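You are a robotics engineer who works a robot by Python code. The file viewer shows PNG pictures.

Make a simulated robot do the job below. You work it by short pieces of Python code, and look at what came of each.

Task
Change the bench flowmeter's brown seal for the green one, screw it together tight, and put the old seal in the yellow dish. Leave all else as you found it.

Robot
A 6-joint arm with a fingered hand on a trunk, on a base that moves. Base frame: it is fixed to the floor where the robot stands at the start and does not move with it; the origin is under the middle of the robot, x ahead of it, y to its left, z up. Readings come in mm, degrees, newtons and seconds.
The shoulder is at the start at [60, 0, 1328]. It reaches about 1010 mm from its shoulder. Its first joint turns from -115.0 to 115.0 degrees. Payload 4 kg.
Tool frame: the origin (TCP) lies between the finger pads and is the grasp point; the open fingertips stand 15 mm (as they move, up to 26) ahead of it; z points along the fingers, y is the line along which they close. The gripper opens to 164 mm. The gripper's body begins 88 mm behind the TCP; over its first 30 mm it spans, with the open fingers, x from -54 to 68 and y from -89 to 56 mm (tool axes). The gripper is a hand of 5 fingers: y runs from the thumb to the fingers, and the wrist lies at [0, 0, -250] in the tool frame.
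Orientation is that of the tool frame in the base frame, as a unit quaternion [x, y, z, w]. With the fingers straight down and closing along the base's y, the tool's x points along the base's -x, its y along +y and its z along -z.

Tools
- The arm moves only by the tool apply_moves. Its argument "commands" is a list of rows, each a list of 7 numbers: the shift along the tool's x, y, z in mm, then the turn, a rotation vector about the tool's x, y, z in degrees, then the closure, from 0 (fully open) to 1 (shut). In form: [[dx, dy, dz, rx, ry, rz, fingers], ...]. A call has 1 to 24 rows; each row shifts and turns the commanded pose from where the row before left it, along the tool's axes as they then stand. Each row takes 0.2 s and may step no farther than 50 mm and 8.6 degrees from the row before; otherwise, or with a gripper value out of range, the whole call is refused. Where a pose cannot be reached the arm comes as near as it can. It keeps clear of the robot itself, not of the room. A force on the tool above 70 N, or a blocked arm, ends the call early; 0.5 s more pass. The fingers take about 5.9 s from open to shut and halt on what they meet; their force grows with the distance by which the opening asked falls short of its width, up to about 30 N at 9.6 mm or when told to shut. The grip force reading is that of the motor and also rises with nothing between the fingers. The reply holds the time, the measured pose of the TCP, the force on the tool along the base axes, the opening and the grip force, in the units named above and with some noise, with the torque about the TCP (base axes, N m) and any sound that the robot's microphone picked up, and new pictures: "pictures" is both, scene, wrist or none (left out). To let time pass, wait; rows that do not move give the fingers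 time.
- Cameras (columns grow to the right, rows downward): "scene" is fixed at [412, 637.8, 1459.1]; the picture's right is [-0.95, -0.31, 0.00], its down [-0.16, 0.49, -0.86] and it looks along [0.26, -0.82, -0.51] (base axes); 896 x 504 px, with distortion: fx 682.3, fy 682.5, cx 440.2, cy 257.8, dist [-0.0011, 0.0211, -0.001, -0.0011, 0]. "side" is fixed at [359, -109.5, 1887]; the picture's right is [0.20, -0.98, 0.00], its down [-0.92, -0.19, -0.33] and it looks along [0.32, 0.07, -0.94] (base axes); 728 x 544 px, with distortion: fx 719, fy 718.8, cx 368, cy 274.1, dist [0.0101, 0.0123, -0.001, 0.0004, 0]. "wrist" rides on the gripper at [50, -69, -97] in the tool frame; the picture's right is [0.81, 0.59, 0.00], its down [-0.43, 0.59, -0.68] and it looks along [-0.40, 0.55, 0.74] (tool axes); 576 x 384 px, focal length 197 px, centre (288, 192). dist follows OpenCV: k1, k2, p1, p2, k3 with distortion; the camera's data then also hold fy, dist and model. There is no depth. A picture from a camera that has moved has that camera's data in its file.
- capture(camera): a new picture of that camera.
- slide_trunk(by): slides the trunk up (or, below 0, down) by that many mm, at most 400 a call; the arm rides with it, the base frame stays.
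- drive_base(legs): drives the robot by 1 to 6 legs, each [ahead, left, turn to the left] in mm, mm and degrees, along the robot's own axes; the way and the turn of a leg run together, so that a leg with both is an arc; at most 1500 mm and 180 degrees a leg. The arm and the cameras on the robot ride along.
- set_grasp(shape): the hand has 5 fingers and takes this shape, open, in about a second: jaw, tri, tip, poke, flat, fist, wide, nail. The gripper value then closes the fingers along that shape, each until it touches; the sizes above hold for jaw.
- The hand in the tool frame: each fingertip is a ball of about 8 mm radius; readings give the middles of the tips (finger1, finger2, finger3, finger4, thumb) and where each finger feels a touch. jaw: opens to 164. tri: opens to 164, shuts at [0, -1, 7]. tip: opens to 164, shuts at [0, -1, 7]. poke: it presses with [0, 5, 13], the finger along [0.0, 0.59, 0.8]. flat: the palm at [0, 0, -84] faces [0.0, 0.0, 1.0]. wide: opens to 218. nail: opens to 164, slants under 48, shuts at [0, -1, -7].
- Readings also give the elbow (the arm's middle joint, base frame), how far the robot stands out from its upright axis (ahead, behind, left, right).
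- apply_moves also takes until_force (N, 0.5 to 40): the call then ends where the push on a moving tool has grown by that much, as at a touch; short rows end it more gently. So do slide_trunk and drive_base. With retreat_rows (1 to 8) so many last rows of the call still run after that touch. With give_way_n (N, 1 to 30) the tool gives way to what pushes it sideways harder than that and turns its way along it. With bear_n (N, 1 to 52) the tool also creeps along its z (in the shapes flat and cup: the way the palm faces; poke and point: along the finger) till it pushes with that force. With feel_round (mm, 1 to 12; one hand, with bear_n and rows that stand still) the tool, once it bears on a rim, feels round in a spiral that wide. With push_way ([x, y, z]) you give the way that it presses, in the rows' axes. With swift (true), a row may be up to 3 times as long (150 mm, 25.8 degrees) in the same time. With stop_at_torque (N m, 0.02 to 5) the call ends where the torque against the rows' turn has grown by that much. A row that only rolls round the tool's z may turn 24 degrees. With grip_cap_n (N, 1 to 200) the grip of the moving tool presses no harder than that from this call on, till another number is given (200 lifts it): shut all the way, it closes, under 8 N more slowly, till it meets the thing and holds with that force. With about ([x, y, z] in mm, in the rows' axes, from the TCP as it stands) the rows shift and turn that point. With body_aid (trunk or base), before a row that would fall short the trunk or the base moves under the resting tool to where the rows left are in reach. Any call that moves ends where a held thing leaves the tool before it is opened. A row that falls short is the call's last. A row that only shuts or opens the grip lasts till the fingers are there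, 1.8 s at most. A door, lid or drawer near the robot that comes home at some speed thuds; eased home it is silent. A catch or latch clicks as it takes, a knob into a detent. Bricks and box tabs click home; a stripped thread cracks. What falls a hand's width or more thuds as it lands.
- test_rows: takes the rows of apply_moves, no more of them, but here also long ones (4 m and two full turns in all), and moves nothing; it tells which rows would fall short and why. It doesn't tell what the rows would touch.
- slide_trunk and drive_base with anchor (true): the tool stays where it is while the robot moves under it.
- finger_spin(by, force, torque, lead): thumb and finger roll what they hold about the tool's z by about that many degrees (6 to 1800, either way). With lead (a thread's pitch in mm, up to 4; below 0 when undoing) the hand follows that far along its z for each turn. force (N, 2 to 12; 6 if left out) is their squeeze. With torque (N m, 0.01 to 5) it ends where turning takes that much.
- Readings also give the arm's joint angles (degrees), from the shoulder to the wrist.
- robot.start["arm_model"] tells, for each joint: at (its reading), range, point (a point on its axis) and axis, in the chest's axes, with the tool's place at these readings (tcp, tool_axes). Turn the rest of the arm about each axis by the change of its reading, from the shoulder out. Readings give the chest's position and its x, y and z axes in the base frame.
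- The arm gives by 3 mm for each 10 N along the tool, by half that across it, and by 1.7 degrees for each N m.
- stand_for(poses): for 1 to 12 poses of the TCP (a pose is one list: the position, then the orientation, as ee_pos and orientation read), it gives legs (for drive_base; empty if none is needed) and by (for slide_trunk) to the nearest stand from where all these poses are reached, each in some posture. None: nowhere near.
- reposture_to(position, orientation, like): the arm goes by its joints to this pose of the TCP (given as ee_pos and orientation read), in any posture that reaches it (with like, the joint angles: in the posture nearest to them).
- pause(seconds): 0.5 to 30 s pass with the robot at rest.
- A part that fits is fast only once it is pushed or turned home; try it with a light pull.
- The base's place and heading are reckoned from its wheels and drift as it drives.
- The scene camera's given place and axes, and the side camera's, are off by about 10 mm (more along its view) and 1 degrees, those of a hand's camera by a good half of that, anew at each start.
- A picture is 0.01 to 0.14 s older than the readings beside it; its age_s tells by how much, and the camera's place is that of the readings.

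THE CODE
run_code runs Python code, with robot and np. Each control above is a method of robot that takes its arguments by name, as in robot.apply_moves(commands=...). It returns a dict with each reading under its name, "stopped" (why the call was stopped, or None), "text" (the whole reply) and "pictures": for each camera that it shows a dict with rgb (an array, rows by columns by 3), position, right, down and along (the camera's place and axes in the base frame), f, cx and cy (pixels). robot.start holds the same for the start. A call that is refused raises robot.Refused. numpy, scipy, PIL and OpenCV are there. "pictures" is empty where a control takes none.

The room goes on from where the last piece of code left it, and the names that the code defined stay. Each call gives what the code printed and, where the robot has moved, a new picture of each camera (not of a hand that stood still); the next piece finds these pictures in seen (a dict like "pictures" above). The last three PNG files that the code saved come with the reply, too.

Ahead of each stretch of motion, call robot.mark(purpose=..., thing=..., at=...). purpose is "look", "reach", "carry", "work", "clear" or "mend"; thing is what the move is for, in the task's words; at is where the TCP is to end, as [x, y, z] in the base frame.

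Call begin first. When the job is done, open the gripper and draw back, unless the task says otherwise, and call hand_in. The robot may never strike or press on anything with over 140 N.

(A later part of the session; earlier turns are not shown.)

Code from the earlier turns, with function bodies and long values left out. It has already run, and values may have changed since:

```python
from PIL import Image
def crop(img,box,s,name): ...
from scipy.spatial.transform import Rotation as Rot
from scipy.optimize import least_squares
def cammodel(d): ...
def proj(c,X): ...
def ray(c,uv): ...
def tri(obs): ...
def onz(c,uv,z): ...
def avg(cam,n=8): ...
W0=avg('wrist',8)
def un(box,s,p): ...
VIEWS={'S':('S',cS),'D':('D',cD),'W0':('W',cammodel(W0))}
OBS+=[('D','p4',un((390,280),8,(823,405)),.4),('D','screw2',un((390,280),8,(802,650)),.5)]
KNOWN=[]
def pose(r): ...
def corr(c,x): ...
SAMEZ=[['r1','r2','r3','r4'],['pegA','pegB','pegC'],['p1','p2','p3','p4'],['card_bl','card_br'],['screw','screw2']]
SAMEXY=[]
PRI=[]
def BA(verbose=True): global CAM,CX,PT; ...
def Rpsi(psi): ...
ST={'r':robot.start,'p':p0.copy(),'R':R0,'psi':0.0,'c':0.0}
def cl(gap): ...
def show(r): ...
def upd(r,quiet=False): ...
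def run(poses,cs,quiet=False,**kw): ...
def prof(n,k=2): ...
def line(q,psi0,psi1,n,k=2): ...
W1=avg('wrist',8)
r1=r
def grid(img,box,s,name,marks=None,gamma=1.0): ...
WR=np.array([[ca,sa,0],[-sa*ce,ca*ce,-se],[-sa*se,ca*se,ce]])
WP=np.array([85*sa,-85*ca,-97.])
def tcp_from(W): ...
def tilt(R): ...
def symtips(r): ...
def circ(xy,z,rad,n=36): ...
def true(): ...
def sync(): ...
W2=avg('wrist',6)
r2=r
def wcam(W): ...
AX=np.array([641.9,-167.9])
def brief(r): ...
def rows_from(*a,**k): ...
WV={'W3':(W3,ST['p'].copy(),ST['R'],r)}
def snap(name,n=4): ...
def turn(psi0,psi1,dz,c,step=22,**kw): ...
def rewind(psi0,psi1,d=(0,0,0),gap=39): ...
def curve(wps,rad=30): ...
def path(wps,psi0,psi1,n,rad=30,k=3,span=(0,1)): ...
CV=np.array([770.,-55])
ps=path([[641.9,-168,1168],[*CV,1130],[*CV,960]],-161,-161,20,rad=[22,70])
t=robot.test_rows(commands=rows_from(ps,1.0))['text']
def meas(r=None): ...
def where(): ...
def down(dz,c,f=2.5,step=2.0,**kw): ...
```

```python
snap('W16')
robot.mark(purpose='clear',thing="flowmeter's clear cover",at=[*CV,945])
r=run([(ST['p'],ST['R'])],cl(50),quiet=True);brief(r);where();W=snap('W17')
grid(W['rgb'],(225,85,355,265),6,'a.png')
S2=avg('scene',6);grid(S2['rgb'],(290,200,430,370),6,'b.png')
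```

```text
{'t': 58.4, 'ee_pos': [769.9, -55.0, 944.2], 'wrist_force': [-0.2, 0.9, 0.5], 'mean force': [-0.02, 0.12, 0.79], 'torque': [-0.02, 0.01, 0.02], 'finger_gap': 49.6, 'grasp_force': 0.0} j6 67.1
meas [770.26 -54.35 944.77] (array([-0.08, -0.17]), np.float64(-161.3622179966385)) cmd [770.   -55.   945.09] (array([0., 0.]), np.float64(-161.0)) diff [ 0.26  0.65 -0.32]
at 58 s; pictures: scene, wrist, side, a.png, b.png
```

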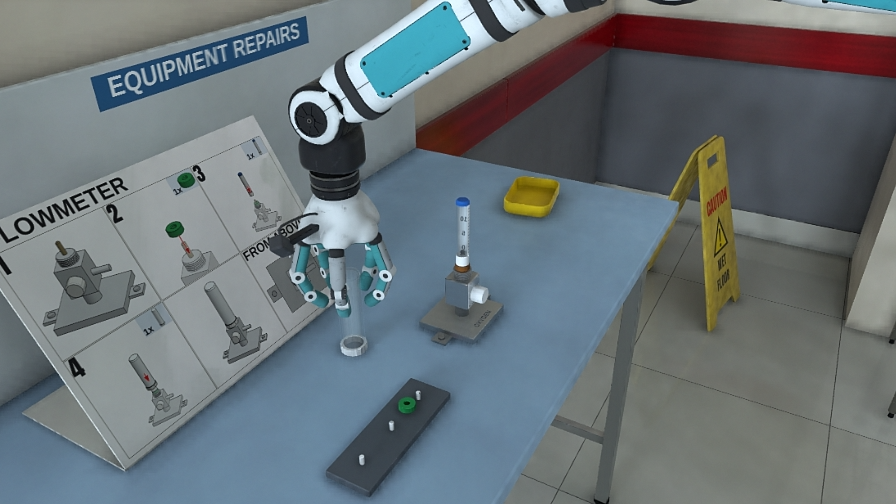

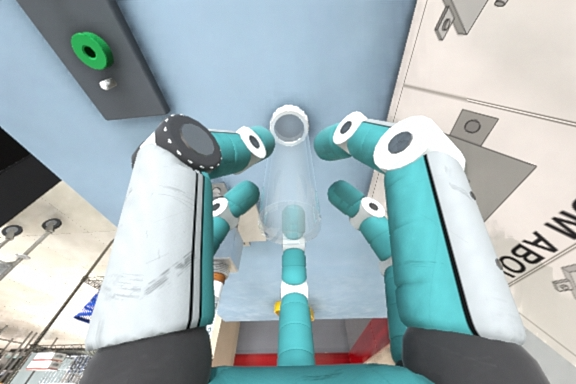

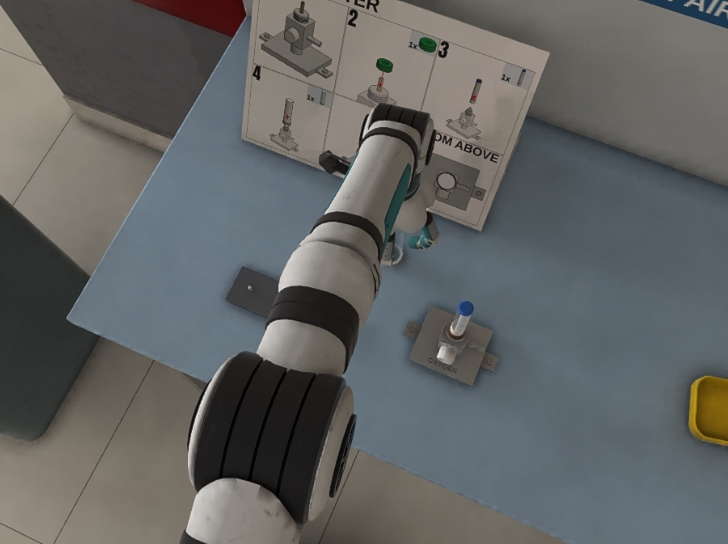

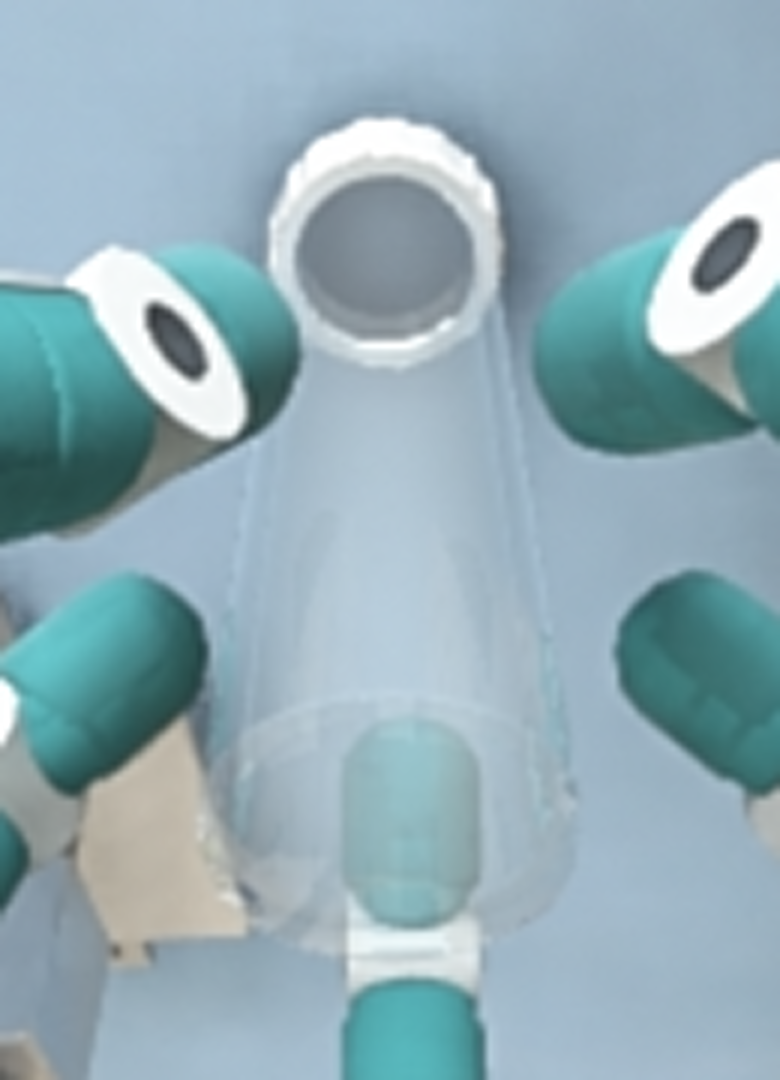

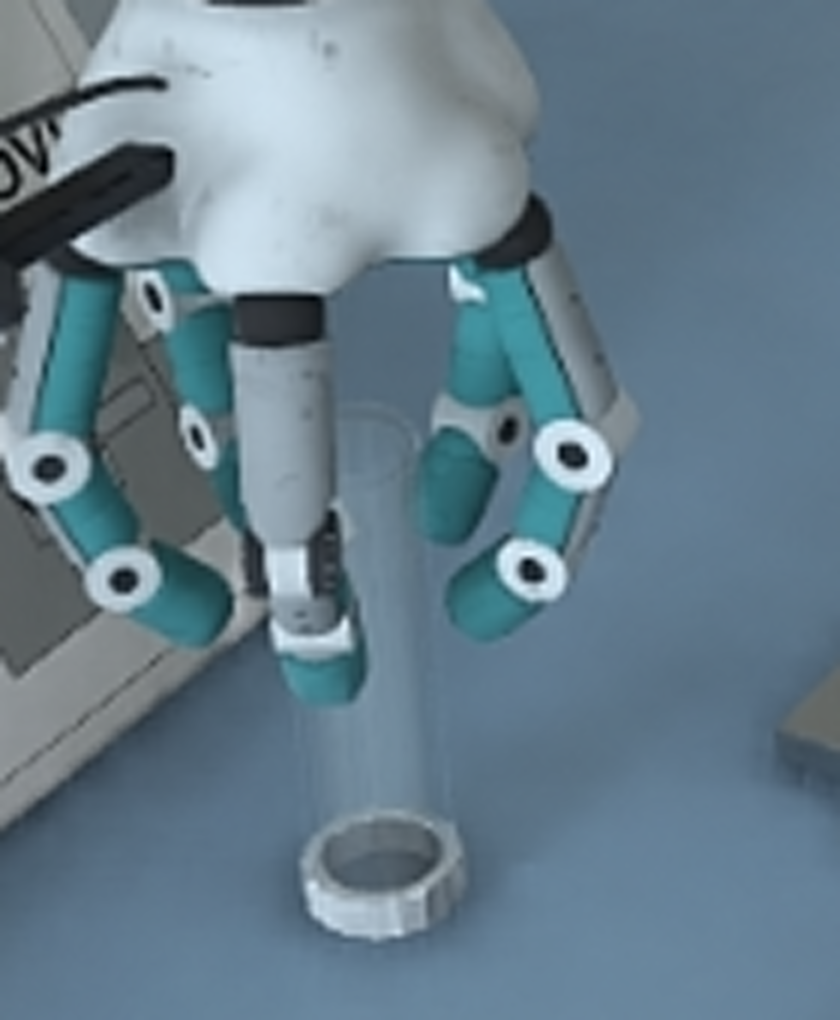

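```python
ps=path([[*CV,1060],[*AX,1095],[*AX,1025]],-161,-34,18,rad=[55,28])
cs=[cl(50)]*6+[cl(32)]*12
print(np.array([p for p,_ in ps]))
t=robot.test_rows(commands=rows_from(ps,cs))['text'];print(t)
if t.startswith('every'):
    robot.mark(purpose='reach',thing="flowmeter's inner tube",at=[*AX,1025])
    r=run(ps,cs);where()
    W=snap('W18');grid(W['rgb'],(215,20,365,260),5,'a.png')
    S2=avg('scene',6);grid(S2['rgb'],(435,185,495,315),9,'b.png')
```

```text
[[ 770.    -55.    951.96]
 [ 770.    -55.    965.71]
 [ 770.    -55.    986.33]
 [ 769.95  -55.05 1006.96]
 [ 767.96  -56.8  1027.35]
 [ 761.54  -62.46 1045.98]
 [ 750.45  -72.23 1060.16]
 [ 736.42  -84.59 1068.68]
 [ 721.35  -97.88 1073.29]
 [ 706.19 -111.23 1077.43]
 [ 691.04 -124.59 1081.57]
 [ 675.88 -137.95 1085.72]
 [ 660.71 -151.32 1089.77]
 [ 646.2  -164.11 1085.5 ]
 [ 641.9  -167.9  1066.25]
 [ 641.9  -167.9  1045.62]
 [ 641.9  -167.9  1031.87]
 [ 641.9  -167.9  1025.  ]]
every row is in reach
fingertips at the last pose, as now bent (base frame): [[610.0, -159.0, 1020.0], [641.0, -135.0, 1020.0], [673.0, -157.0, 1019.0], [662.0, -193.0, 1019.0], [623.0, -195.0, 1019.0]]
t: 62.6
ee_pos: [642.3, -167.2, 1025.8]
orientation: [0.295, 0.956, -0.001, 0.0]
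wrist_force: [0.3, -0.7, 1.1]
torque: [0.04, -0.01, 0.03]
finger_gap: 31.1
grasp_force: 0.1
shape: jaw
fingertips: [[22.9, -7.4, 6.6], [14.0, 19.1, 7.5], [-14.1, 19.0, 6.5], [-22.7, -7.4, 6.1], [0.9, -23.7, 7.3]]
joint angles: [16.1, 48.3, 0.0, 86.4, -0.2, 45.3, -71.7]
elbow: [338.5, -79.2, 1533.0]
joints allow a turn about the tool's z of: [240.0, -100.0]
trunk travel left (down, up): [-856.0, 134.0]
robot x, y, heading: [0.3, 1.4, 0.1]
stands out: [708.0, 308.0, 308.0, 308.0]
chest position: [1.9, -1.1, 1327.5]
chest axes: [[1.0, 0.0, -0.0019], [0.0, 1.0, -0.0002], [0.0019, 0.0002, 1.0]]
meas [ 643.15 -167.99 1025.74] (array([-0.13, -0.15]), np.float64(-34.26497304637122)) cmd [ 641.9 -167.9 1025. ] (array([0., 0.]), np.float64(-34.00000000000001)) diff [ 1.25 -0.09  0.74]
at 63 s; pictures: scene, wrist, side, a.png, b.png
```

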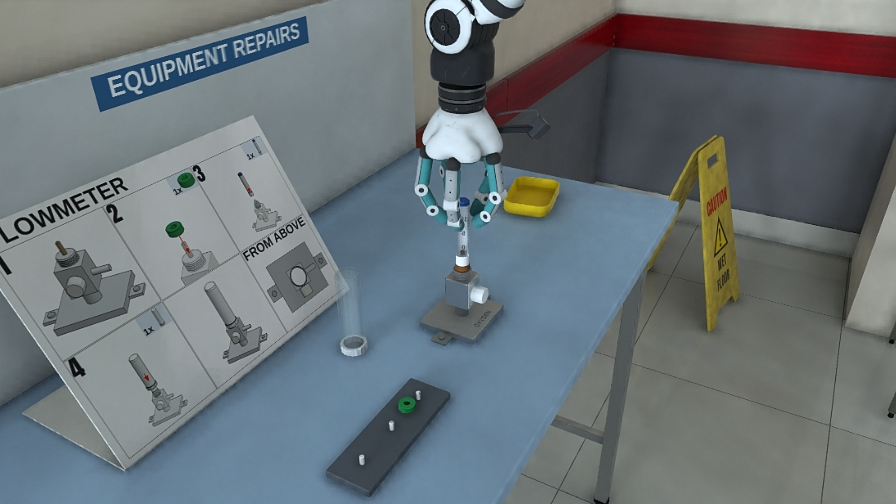

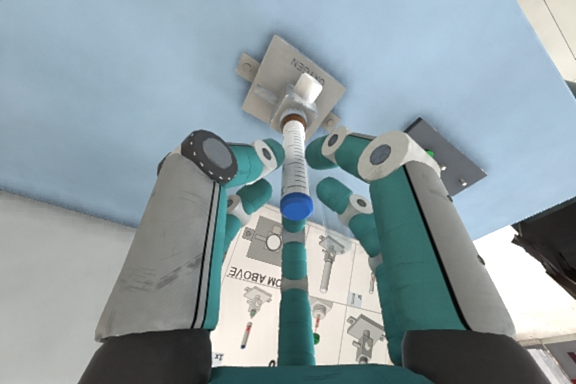

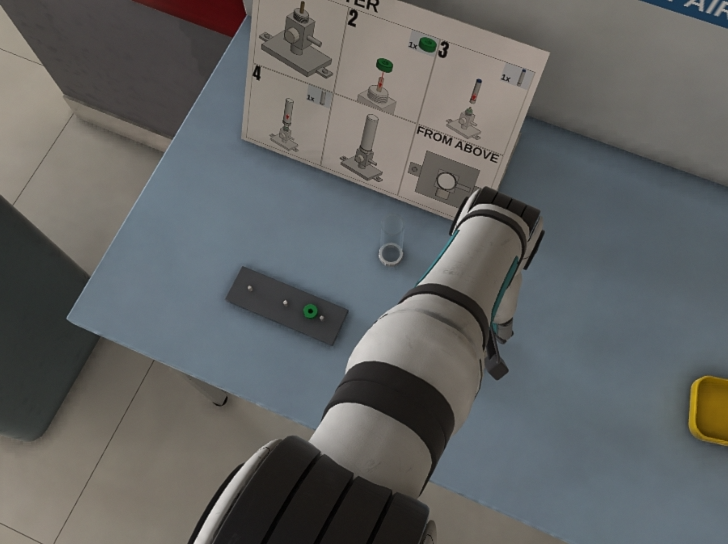

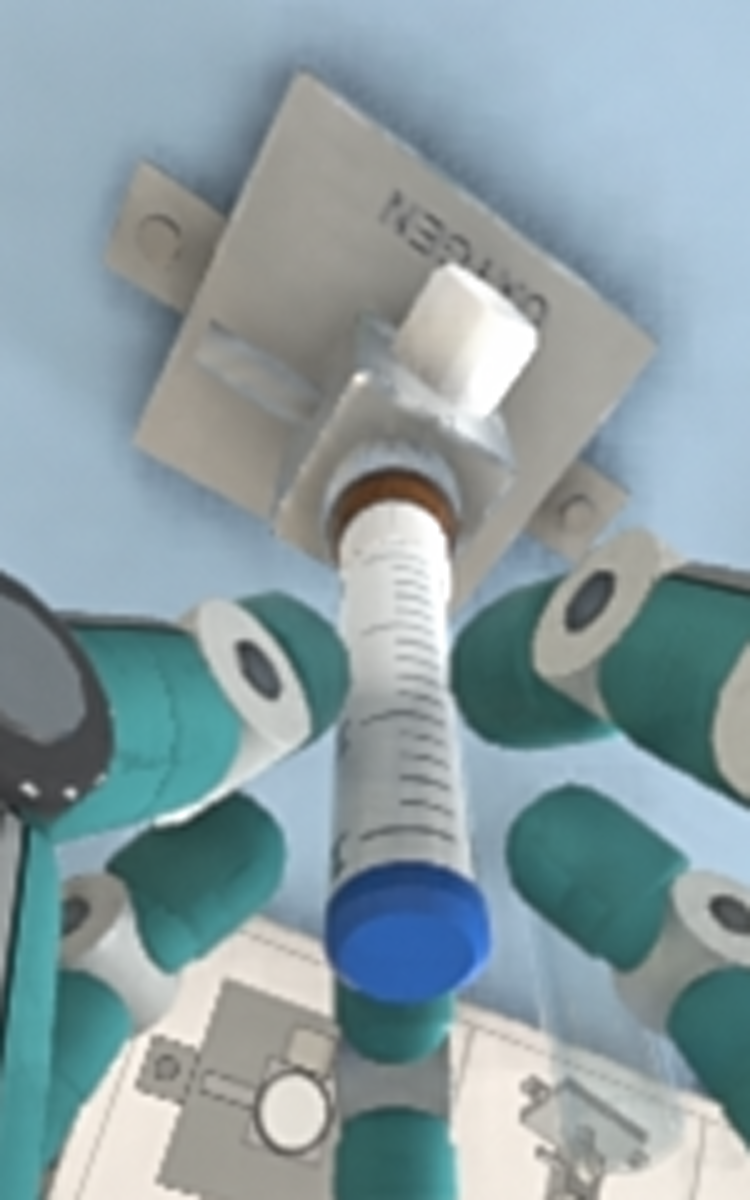

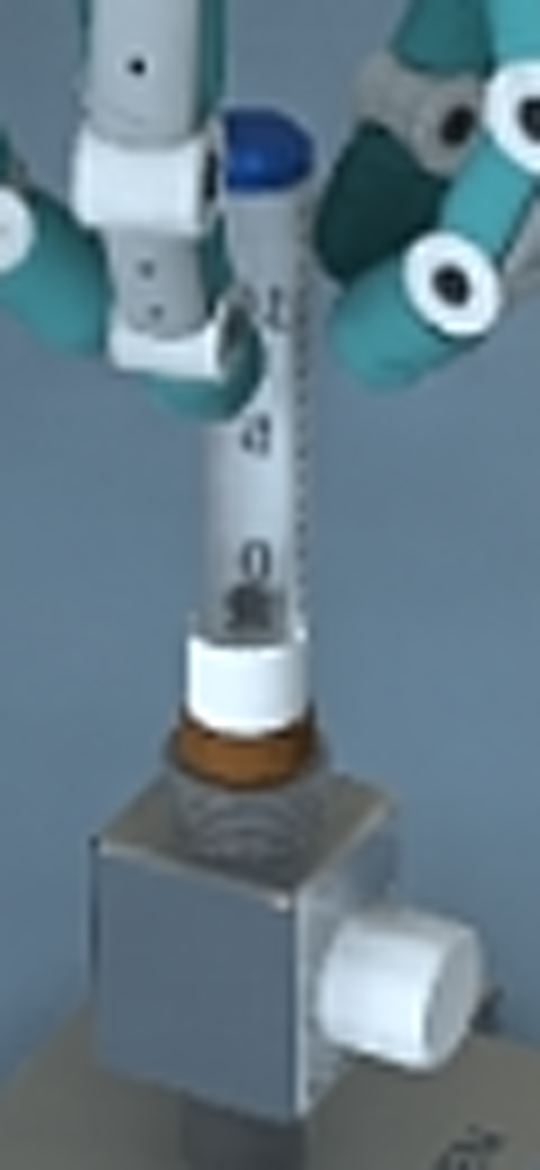

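```python
S3=S2
r=run([(ST['p'],ST['R'])]*3,1.0,grip_cap_n=7.5);where();snap('W19');TUBE_GRIP=ST['p'].copy()
robot.mark(purpose='carry',thing="flowmeter's inner tube",at=[*AX,1065])
r=run(line([*AX,1065],-34,-34,8,2),1.0,until_force=8);where();snap('W20')
grid(np.hstack([WV[k][0]['rgb'][80:240,240:350] for k in('W18','W19','W20')]),(0,0,330,160),5,'a.png')
S4=avg('scene',6);grid(S4['rgb'],(435,185,495,315),9,'b.png')
```

```text
t: 64.7
ee_pos: [642.4, -167.3, 1025.8]
orientation: [0.296, 0.955, -0.001, -0.001]
wrist_force: [0.1, 0.4, -0.3]
mean force: [-0.22, -0.09, 0.39]
torque: [0.02, -0.01, 0.02]
finger_gap: 9.3
grasp_force: 6.1
shape: jaw
fingertips: [[13.8, -4.0, 7.1], [8.7, 12.5, 7.5], [-9.3, 11.8, 7.1], [-12.4, -4.3, 5.1], [-0.4, -12.9, 6.8]]
touch: [[8.5, -2.4, 6.8], [6.3, 8.6, 6.6], [-5.4, 7.6, 7.0], [-8.5, -1.5, 6.9], [1.6, -7.0, 8.1]]
joint angles: [16.1, 48.3, 0.0, 86.3, -0.2, 45.3, -71.7]
elbow: [338.5, -79.2, 1533.0]
joints allow a turn about the tool's z of: [240.0, -100.0]
trunk travel left (down, up): [-856.0, 134.0]
robot x, y, heading: [0.3, 1.4, 0.1]
stands out: [701.0, 308.0, 308.0, 308.0]
chest position: [2.0, -1.1, 1327.5]
chest axes: [[1.0, 0.0, -0.002], [0.0, 1.0, -0.0001], [0.002, 0.0001, 1.0]]
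meas [ 643.26 -168.04 1025.74] (array([-0.19, -0.13]), np.float64(-34.373571899761004)) cmd [ 641.9 -167.9 1025. ] (array([0., 0.]), np.float64(-34.00000000000001)) diff [ 1.36 -0.14  0.74]
t: 66.8
ee_pos: [640.6, -168.1, 1065.8]
orientation: [0.296, 0.955, -0.001, 0.0]
wrist_force: [-1.1, -0.1, -0.2]
torque: [0.03, 0.01, 0.02]
finger_gap: 9.4
grasp_force: 7.4
shape: jaw
fingertips: [[13.8, -4.0, 7.1], [8.7, 12.5, 7.5], [-9.3, 11.8, 7.1], [-12.4, -4.3, 5.1], [-0.4, -12.9, 6.8]]
touch: [[8.8, -2.9, 6.8], [6.4, 9.7, 6.9], [-5.7, 7.8, 7.3], [-7.1, -2.1, 5.6], [0.8, -6.7, 7.6]]
joint angles: [16.1, 44.1, 0.0, 87.2, -0.2, 48.7, -71.7]
elbow: [323.4, -75.1, 1553.7]
joints allow a turn about the tool's z of: [240.0, -100.0]
trunk travel left (down, up): [-856.0, 134.0]
robot x, y, heading: [0.3, 1.4, 0.1]
stands out: [700.0, 308.0, 308.0, 308.0]
chest position: [1.9, -1.1, 1327.5]
chest axes: [[1.0, 0.0, -0.0019], [0.0, 1.0, -0.0002], [0.0019, 0.0002, 1.0]]
meas [ 640.86 -167.85 1065.74] (array([-0.07, -0.13]), np.float64(-34.34141127360186)) cmd [ 641.9 -167.9 1065. ] (array([0., 0.]), np.float64(-34.00000000000001)) diff [-1.04  0.05  0.74]
at 67 s; pictures: scene, wrist, side, a.png, b.png
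```

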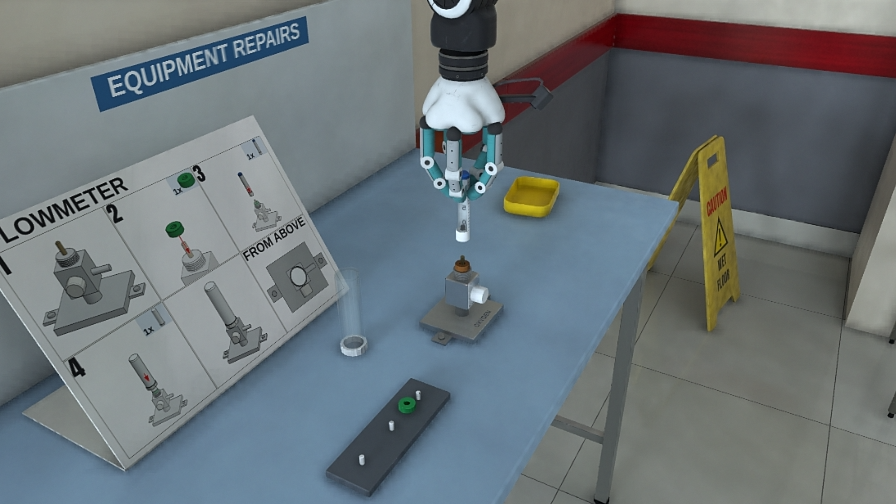

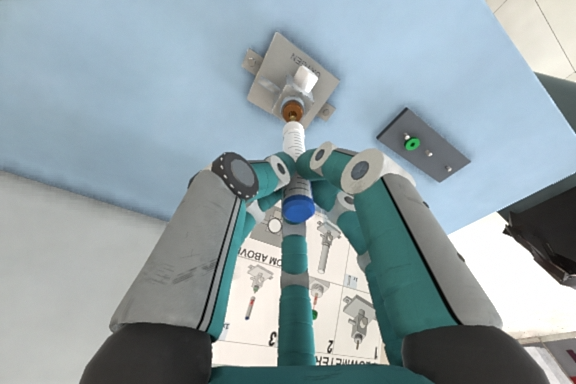

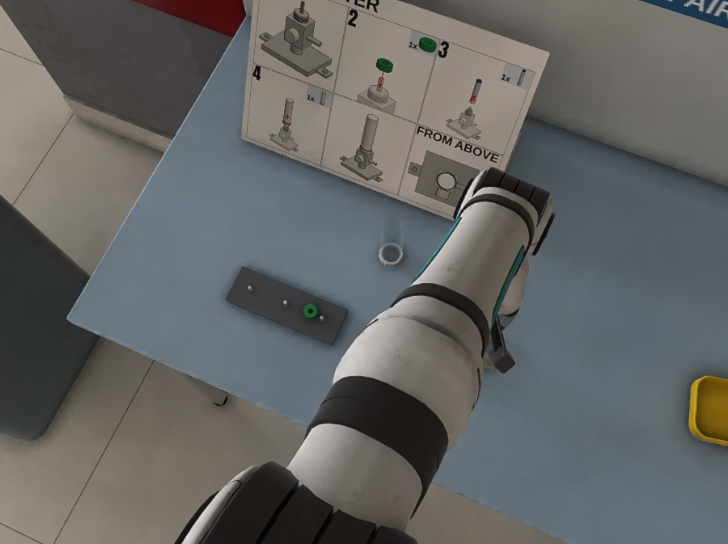

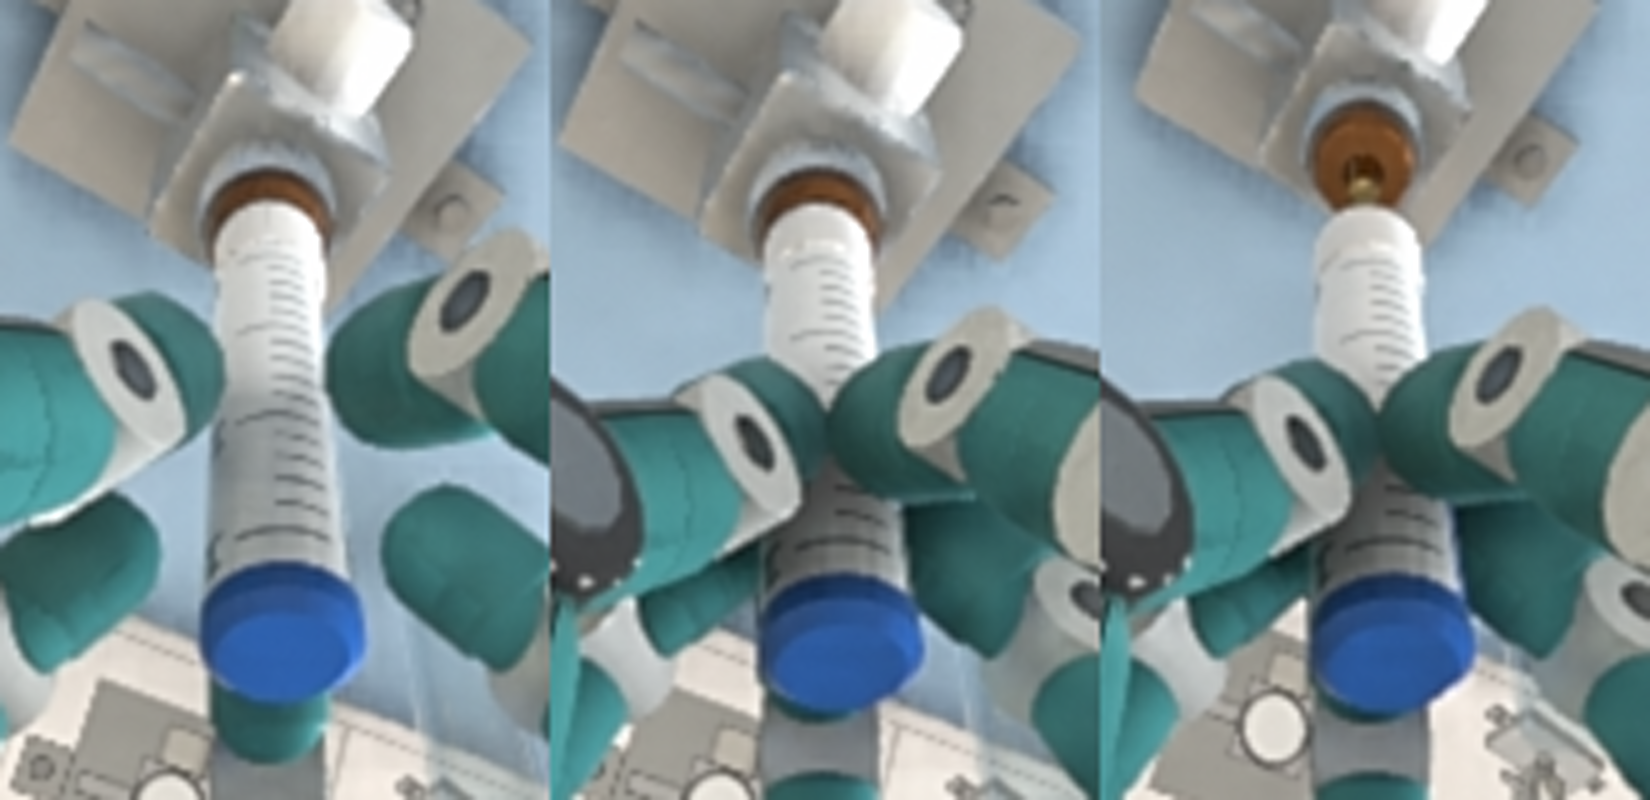

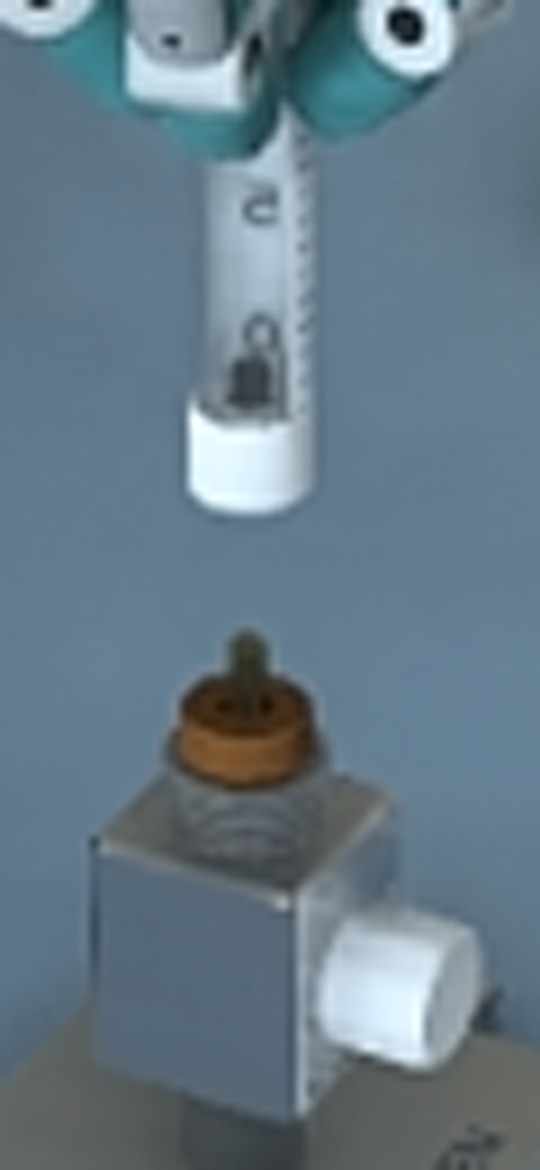

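```python
grid(WV['W20'][0]['rgb'],(232,22,348,138),9,'a.png')
grid(WV['W20'][0]['rgb'],(370,100,480,190),10,'b.png')
grid(np.hstack([WV[k][0]['rgb'][0:130,50:190] for k in('W15','W17')]),(0,0,280,130),6,'c.png')
```

```text
at 67 s; pictures: a.png, b.png, c.png
```

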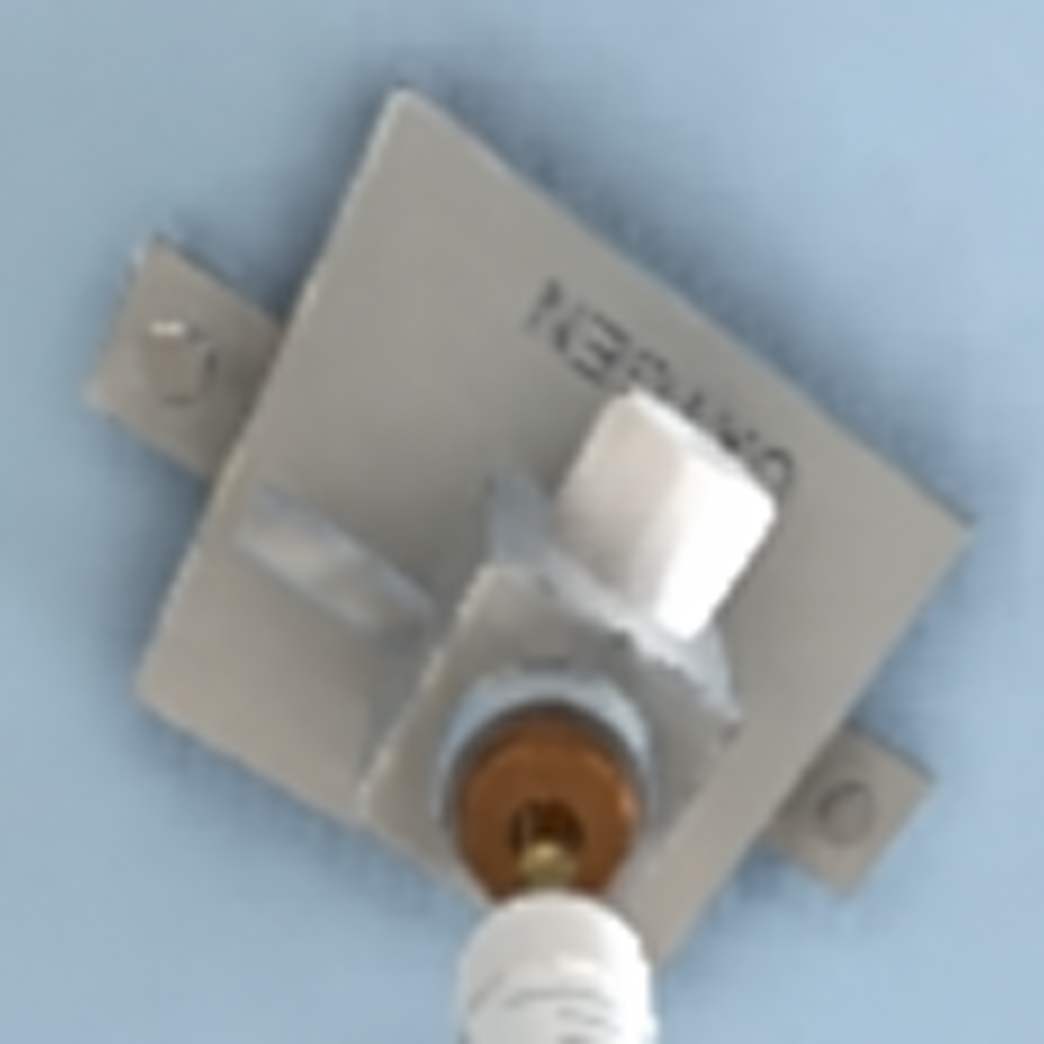

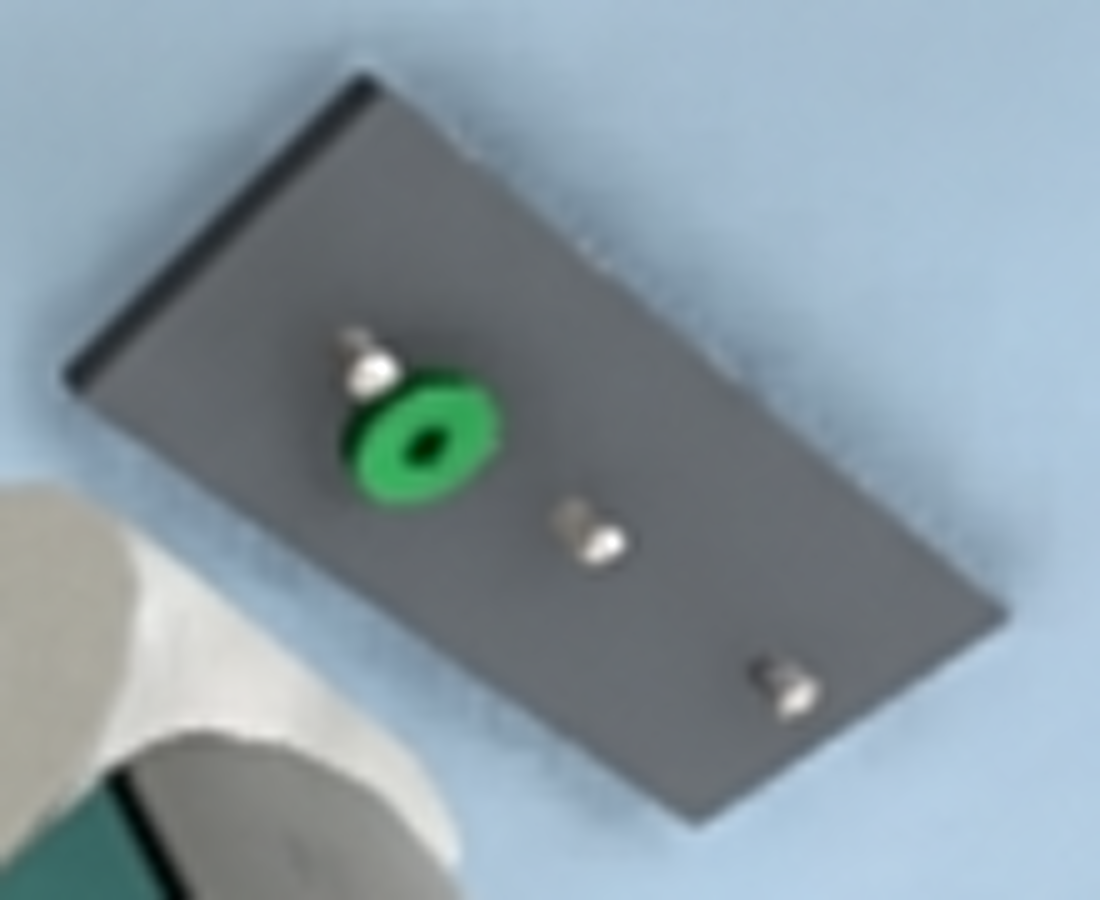

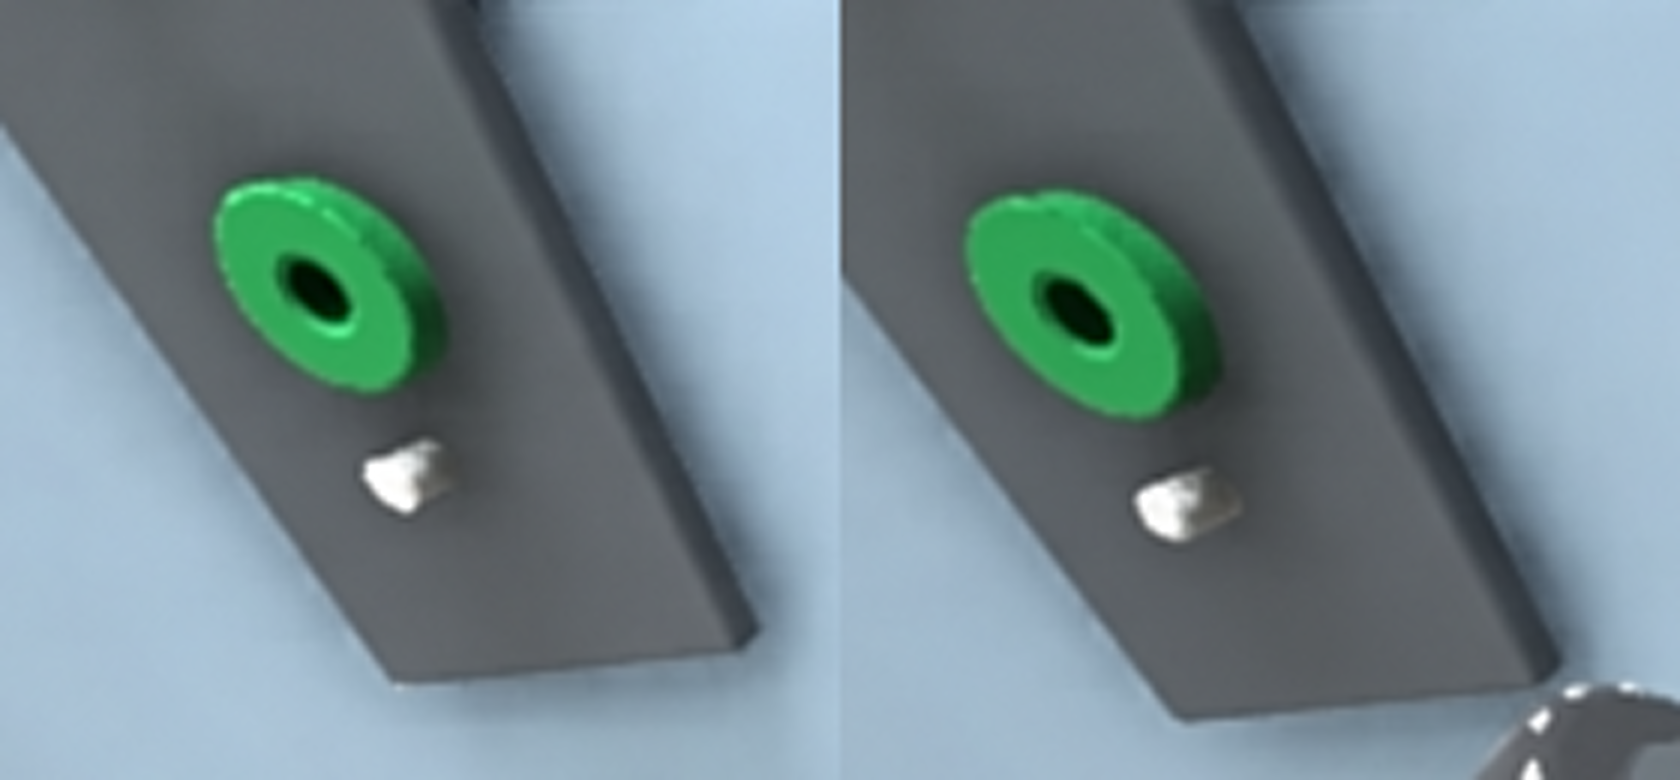

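```python
KW=cammodel(W0)
def camat(p,R):
    d=dict(KW);d['p']=np.array(p)+R.apply(WP);d['R']=WR@R.as_matrix().T;return d
def bestpose(W,r,pc=None,Rc=None):
    p1,R1=tcp_from(W);p2,R2=pose(r)
    if pc is None: return (p1+p2)/2,Rot.concatenate([R1,R2]).mean()
    Rc=Rot.from_euler('z',-0.25,degrees=True)*Rc
    p=(p1+p2)/2;p[:2]=(p[:2]+pc[:2])/2
    return p,Rot.concatenate([R1,R2,Rc]).mean()
for k,W,rr in(('W0',W0,robot.start),('W1',W1,r1),('W2',W2,r2)): VIEWS[k]=('W',camat(*bestpose(W,rr)))
def addv(k,box,s,d,sg=.3):
    if k in WV:
        W,pc,Rc,rr=WV[k];VIEWS[k]=('W',camat(*bestpose(W,rr,pc,Rc)))
    for n,p in d.items(): OBS.append((k,n,un(box,s,p),sg))
addv('W3',(215,20),5,dict(p1=(232,104),p4=(660,291),p2=(149,510),screw=(131,306),screw2=(607,484),blue=(410,1016)))
addv('W3',(0,0),7,dict(green=(642,480),r4=(1016,402),r3=(1061,773),pegB=(316,404),pegC=(791,560)),.4)
addv('W5',(385,105),9,dict(green=(418,459),r3=(376,110),r2=(1017,598),r1=(683,807),pegA=(797,691),pegB=(595,553),pegC=(363,399)))
addv('W18',(215,20),5,dict(p3=(299,72),p2=(657,346),p4=(134,441),screw=(573,514),screw2=(159,237),blue=(410,951)))
addv('W20',(232,22),9,dict(p3=(398,87),p2=(974,528),p4=(134,697),screw=(846,812),screw2=(180,362),pin=(546,866),brown=(546,831)))
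addv('W20',(370,100),10,dict(green=(427,446),r3=(383,91),r4=(80,397),r2=(1012,612),r1=(697,828),pegA=(799,697),pegB=(604,545),pegC=(375,373)))
addv('W15',(50,0),6,dict(green=(314,290),r4=(738,651),r3=(396,684),pegC=(392,486)),.35)
addv('W17',(50-140,0),6,dict(green=(1076,310),r4=(1538,686),r3=(1181,721),pegC=(1163,513)),.35)
addv('S',(435,185),9,dict(pin=(248,640),brown=(247,705)),.4)
SAMEXY[:]=[['pin','brown']]
def pj(c,X):
    Y=(X-c['p'])@c['R'].T;x=Y[...,0]/Y[...,2];y=Y[...,1]/Y[...,2];k1,k2,p1,p2,k3=c['dist'];q=x*x+y*y;g=1+k1*q+k2*q*q
    return np.stack([c['K'][0,0]*(x*g+2*p1*x*y+p2*(q+2*x*x))+c['K'][0,2],c['K'][1,1]*(y*g+p1*(q+2*y*y)+2*p2*x*y)+c['K'][1,2]],-1)
def BA(verbose=True):
    global CAM,PT,CX,FX
    names=sorted({o[1] for o in OBS});wv=[v for v in VIEWS if VIEWS[v][0]=='W'];N0=21+6*len(wv)
    X0=[]
    for n in names:
        ob=[(VIEWS[o[0]][1],o[2]) for o in OBS if o[1]==n]
        X0.append(PT[n] if n in PT else tri(ob)[0] if len(ob)>1 else onz(*ob[0],900))
    ix={'S':0,'D':1,'W':2}
    def unpack(x):
        cams={}
        for v,(t,c) in VIEWS.items():
            if t=='W': j=21+6*wv.index(v);c=corr(c,x[j:j+6])
            c=corr(c,x[6*ix[t]:6*ix[t]+6]);K=c['K'].copy();K[0,0]*=1+x[18+ix[t]]/100;K[1,1]*=1+x[18+ix[t]]/100;c['K']=K;cams[v]=c
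        return cams,dict(zip(names,x[N0:].reshape(-1,3)))
    def f(x):
        cams,pt=unpack(x);res=[x[:N0]/np.array([8,8,14,.8,.8,.8]*2+[4,4,6,.5,.5,.5]+[.3,.3,.3]+[.4,.4,.4,.08,.08,.08]*len(wv))]
        for v,n,uv,s in OBS: res.append((pj(cams[v],pt[n])-uv)/s)
        for v,X,uv,s in KNOWN: res.append((pj(cams[v],X)-uv)/s/1.5)
        for g in SAMEZ:
            z=np.array([pt[n][2] for n in g]);res.append((z-z.mean())/.1)
        for g in SAMEXY:
            z=np.array([pt[n][:2] for n in g]);res.append(((z-z.mean(0))/.1).ravel())
        for n,a,val,s in PRI: res.append([(pt[n][a]-val)/s])
        return np.concatenate(res)
    s=least_squares(f,np.r_[np.zeros(N0),np.ravel(X0)],loss='soft_l1',f_scale=2,max_nfev=30)
    CAM,PT=unpack(s.x);CX=s.x[:18].reshape(3,6);FX=s.x[18:21]
    sd=np.sqrt(np.diag(np.linalg.pinv(s.jac.T@s.jac)))
    if verbose:
        print('cost',s.cost,len(s.fun)-len(s.x));print(CX,FX);print(sd[12:18])
        for i,n in enumerate(names): print(n,PT[n],sd[N0+3*i:N0+3+3*i])
        for v,n,uv,sg in OBS:
            e=proj(CAM[v],PT[n])-uv
            if np.abs(e).max()>2*sg: print('big',v,n,e)
def wcamat(p,R):
    c=corr(camat(p,R),CX[2]);K=c['K'].copy();K[0,0]*=1+FX[2]/100;K[1,1]*=1+FX[2]/100;c['K']=K;return c
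BA()
print([np.linalg.norm(PT[a]-PT[b]).round(2) for a,b in(('pegA','pegB'),('pegB','pegC'),('r1','r2'),('r2','r3'),('p1','p2'),('p2','p3'))])
```

```text
cost 67.50631158182026 201
[[ 2.6   6.82 14.29 -0.05  0.36 -0.91]
 [ 0.63 -4.89 -1.81 -0.6   0.49 -0.35]
 [-3.91 -1.89  4.61  0.62  0.31 -0.16]] [ 0.12 -0.02  0.04]
[0.31 0.46 0.77 0.09 0.08 0.09]
blue [ 641.97 -167.47 1044.67] [0.25 0.21 0.56]
brown [ 641.94 -167.91  946.03] [0.35 0.33 0.89]
card_bl [922.1  224.92 853.91] [1.74 1.41 1.91]
card_br [ 832.54 -184.57  853.9 ] [1.52 1.71 1.91]
card_tr [ 977.65 -217.1  1116.32] [1.93 1.63 2.04]
green [650.79  46.28 869.19] [0.48 0.44 0.77]
p1 [ 695.59 -128.88  860.73] [0.3  0.31 0.85]
p2 [ 609.28 -110.54  860.74] [0.33 0.31 0.85]
p3 [ 588.84 -206.59  860.73] [0.33 0.34 0.85]
p4 [ 674.9  -224.75  860.73] [0.31 0.32 0.85]
pegA [668.26 143.41 872.28] [0.67 0.69 0.76]
pegB [655.62  85.11 872.28] [0.55 0.56 0.76]
pegC [643.26  26.61 872.27] [0.46 0.41 0.76]
pin [ 641.91 -167.95  957.24] [0.35 0.33 0.87]
r1 [702.75 165.54 860.72] [0.72 0.75 0.79]
r2 [645.45 177.36 860.7 ] [0.73 0.74 0.78]
r3 [608.87   4.03 860.65] [0.46 0.39 0.78]
r4 [665.47  -7.95 860.74] [0.4  0.38 0.78]
screw [ 655.22 -107.21  856.65] [0.3  0.33 0.93]
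screw2 [ 628.89 -227.82  856.63] [0.32 0.34 0.93]
big D r3 [-0.12 -1.11]
big S screw [0.31 1.33]
big W18 screw [0.62 0.22]
[np.float64(59.65), np.float64(59.79), np.float64(58.5), np.float64(177.15), np.float64(88.23), np.float64(98.2)]
at 67 s; pictures: none, as the robot has not moved
```

```python
PA=PT['pegA'][:2].copy()
robot.mark(purpose='carry',thing="flowmeter's inner tube",at=[*PA,940])
ps=path([[660,60,1045],[*PA,980]],-34,-34,13,rad=100)
r=run(ps,1.0,quiet=True);brief(r);where();snap('W21',8)
grid(np.hstack([WV[k][0]['rgb'][90:160,265:320] for k in('W20','W21')]),(0,0,110,70),14,'a.png')
S5=avg('scene',10);grid(S5['rgb'],(330,395,390,475),14,'b.png')
grid(WV['W21'][0]['rgb'],(160,10,360,170),6,'c.png')
```

```text
{'t': 70.4, 'ee_pos': [670.0, 144.9, 979.8], 'wrist_force': [0.5, 1.1, -0.2], 'torque': [-0.01, 0.01, -0.01], 'finger_gap': 10.2, 'grasp_force': 7.6} j6 -42.8
meas [669.76 144.21 979.52] (array([-0.1 ,  0.19]), np.float64(-34.31062836963901)) cmd [668.26 143.41 980.  ] (array([0., 0.]), np.float64(-34.00000000000001)) diff [ 1.5   0.8  -0.48]
at 70 s; pictures: scene, wrist, side, a.png, b.png, c.png
```

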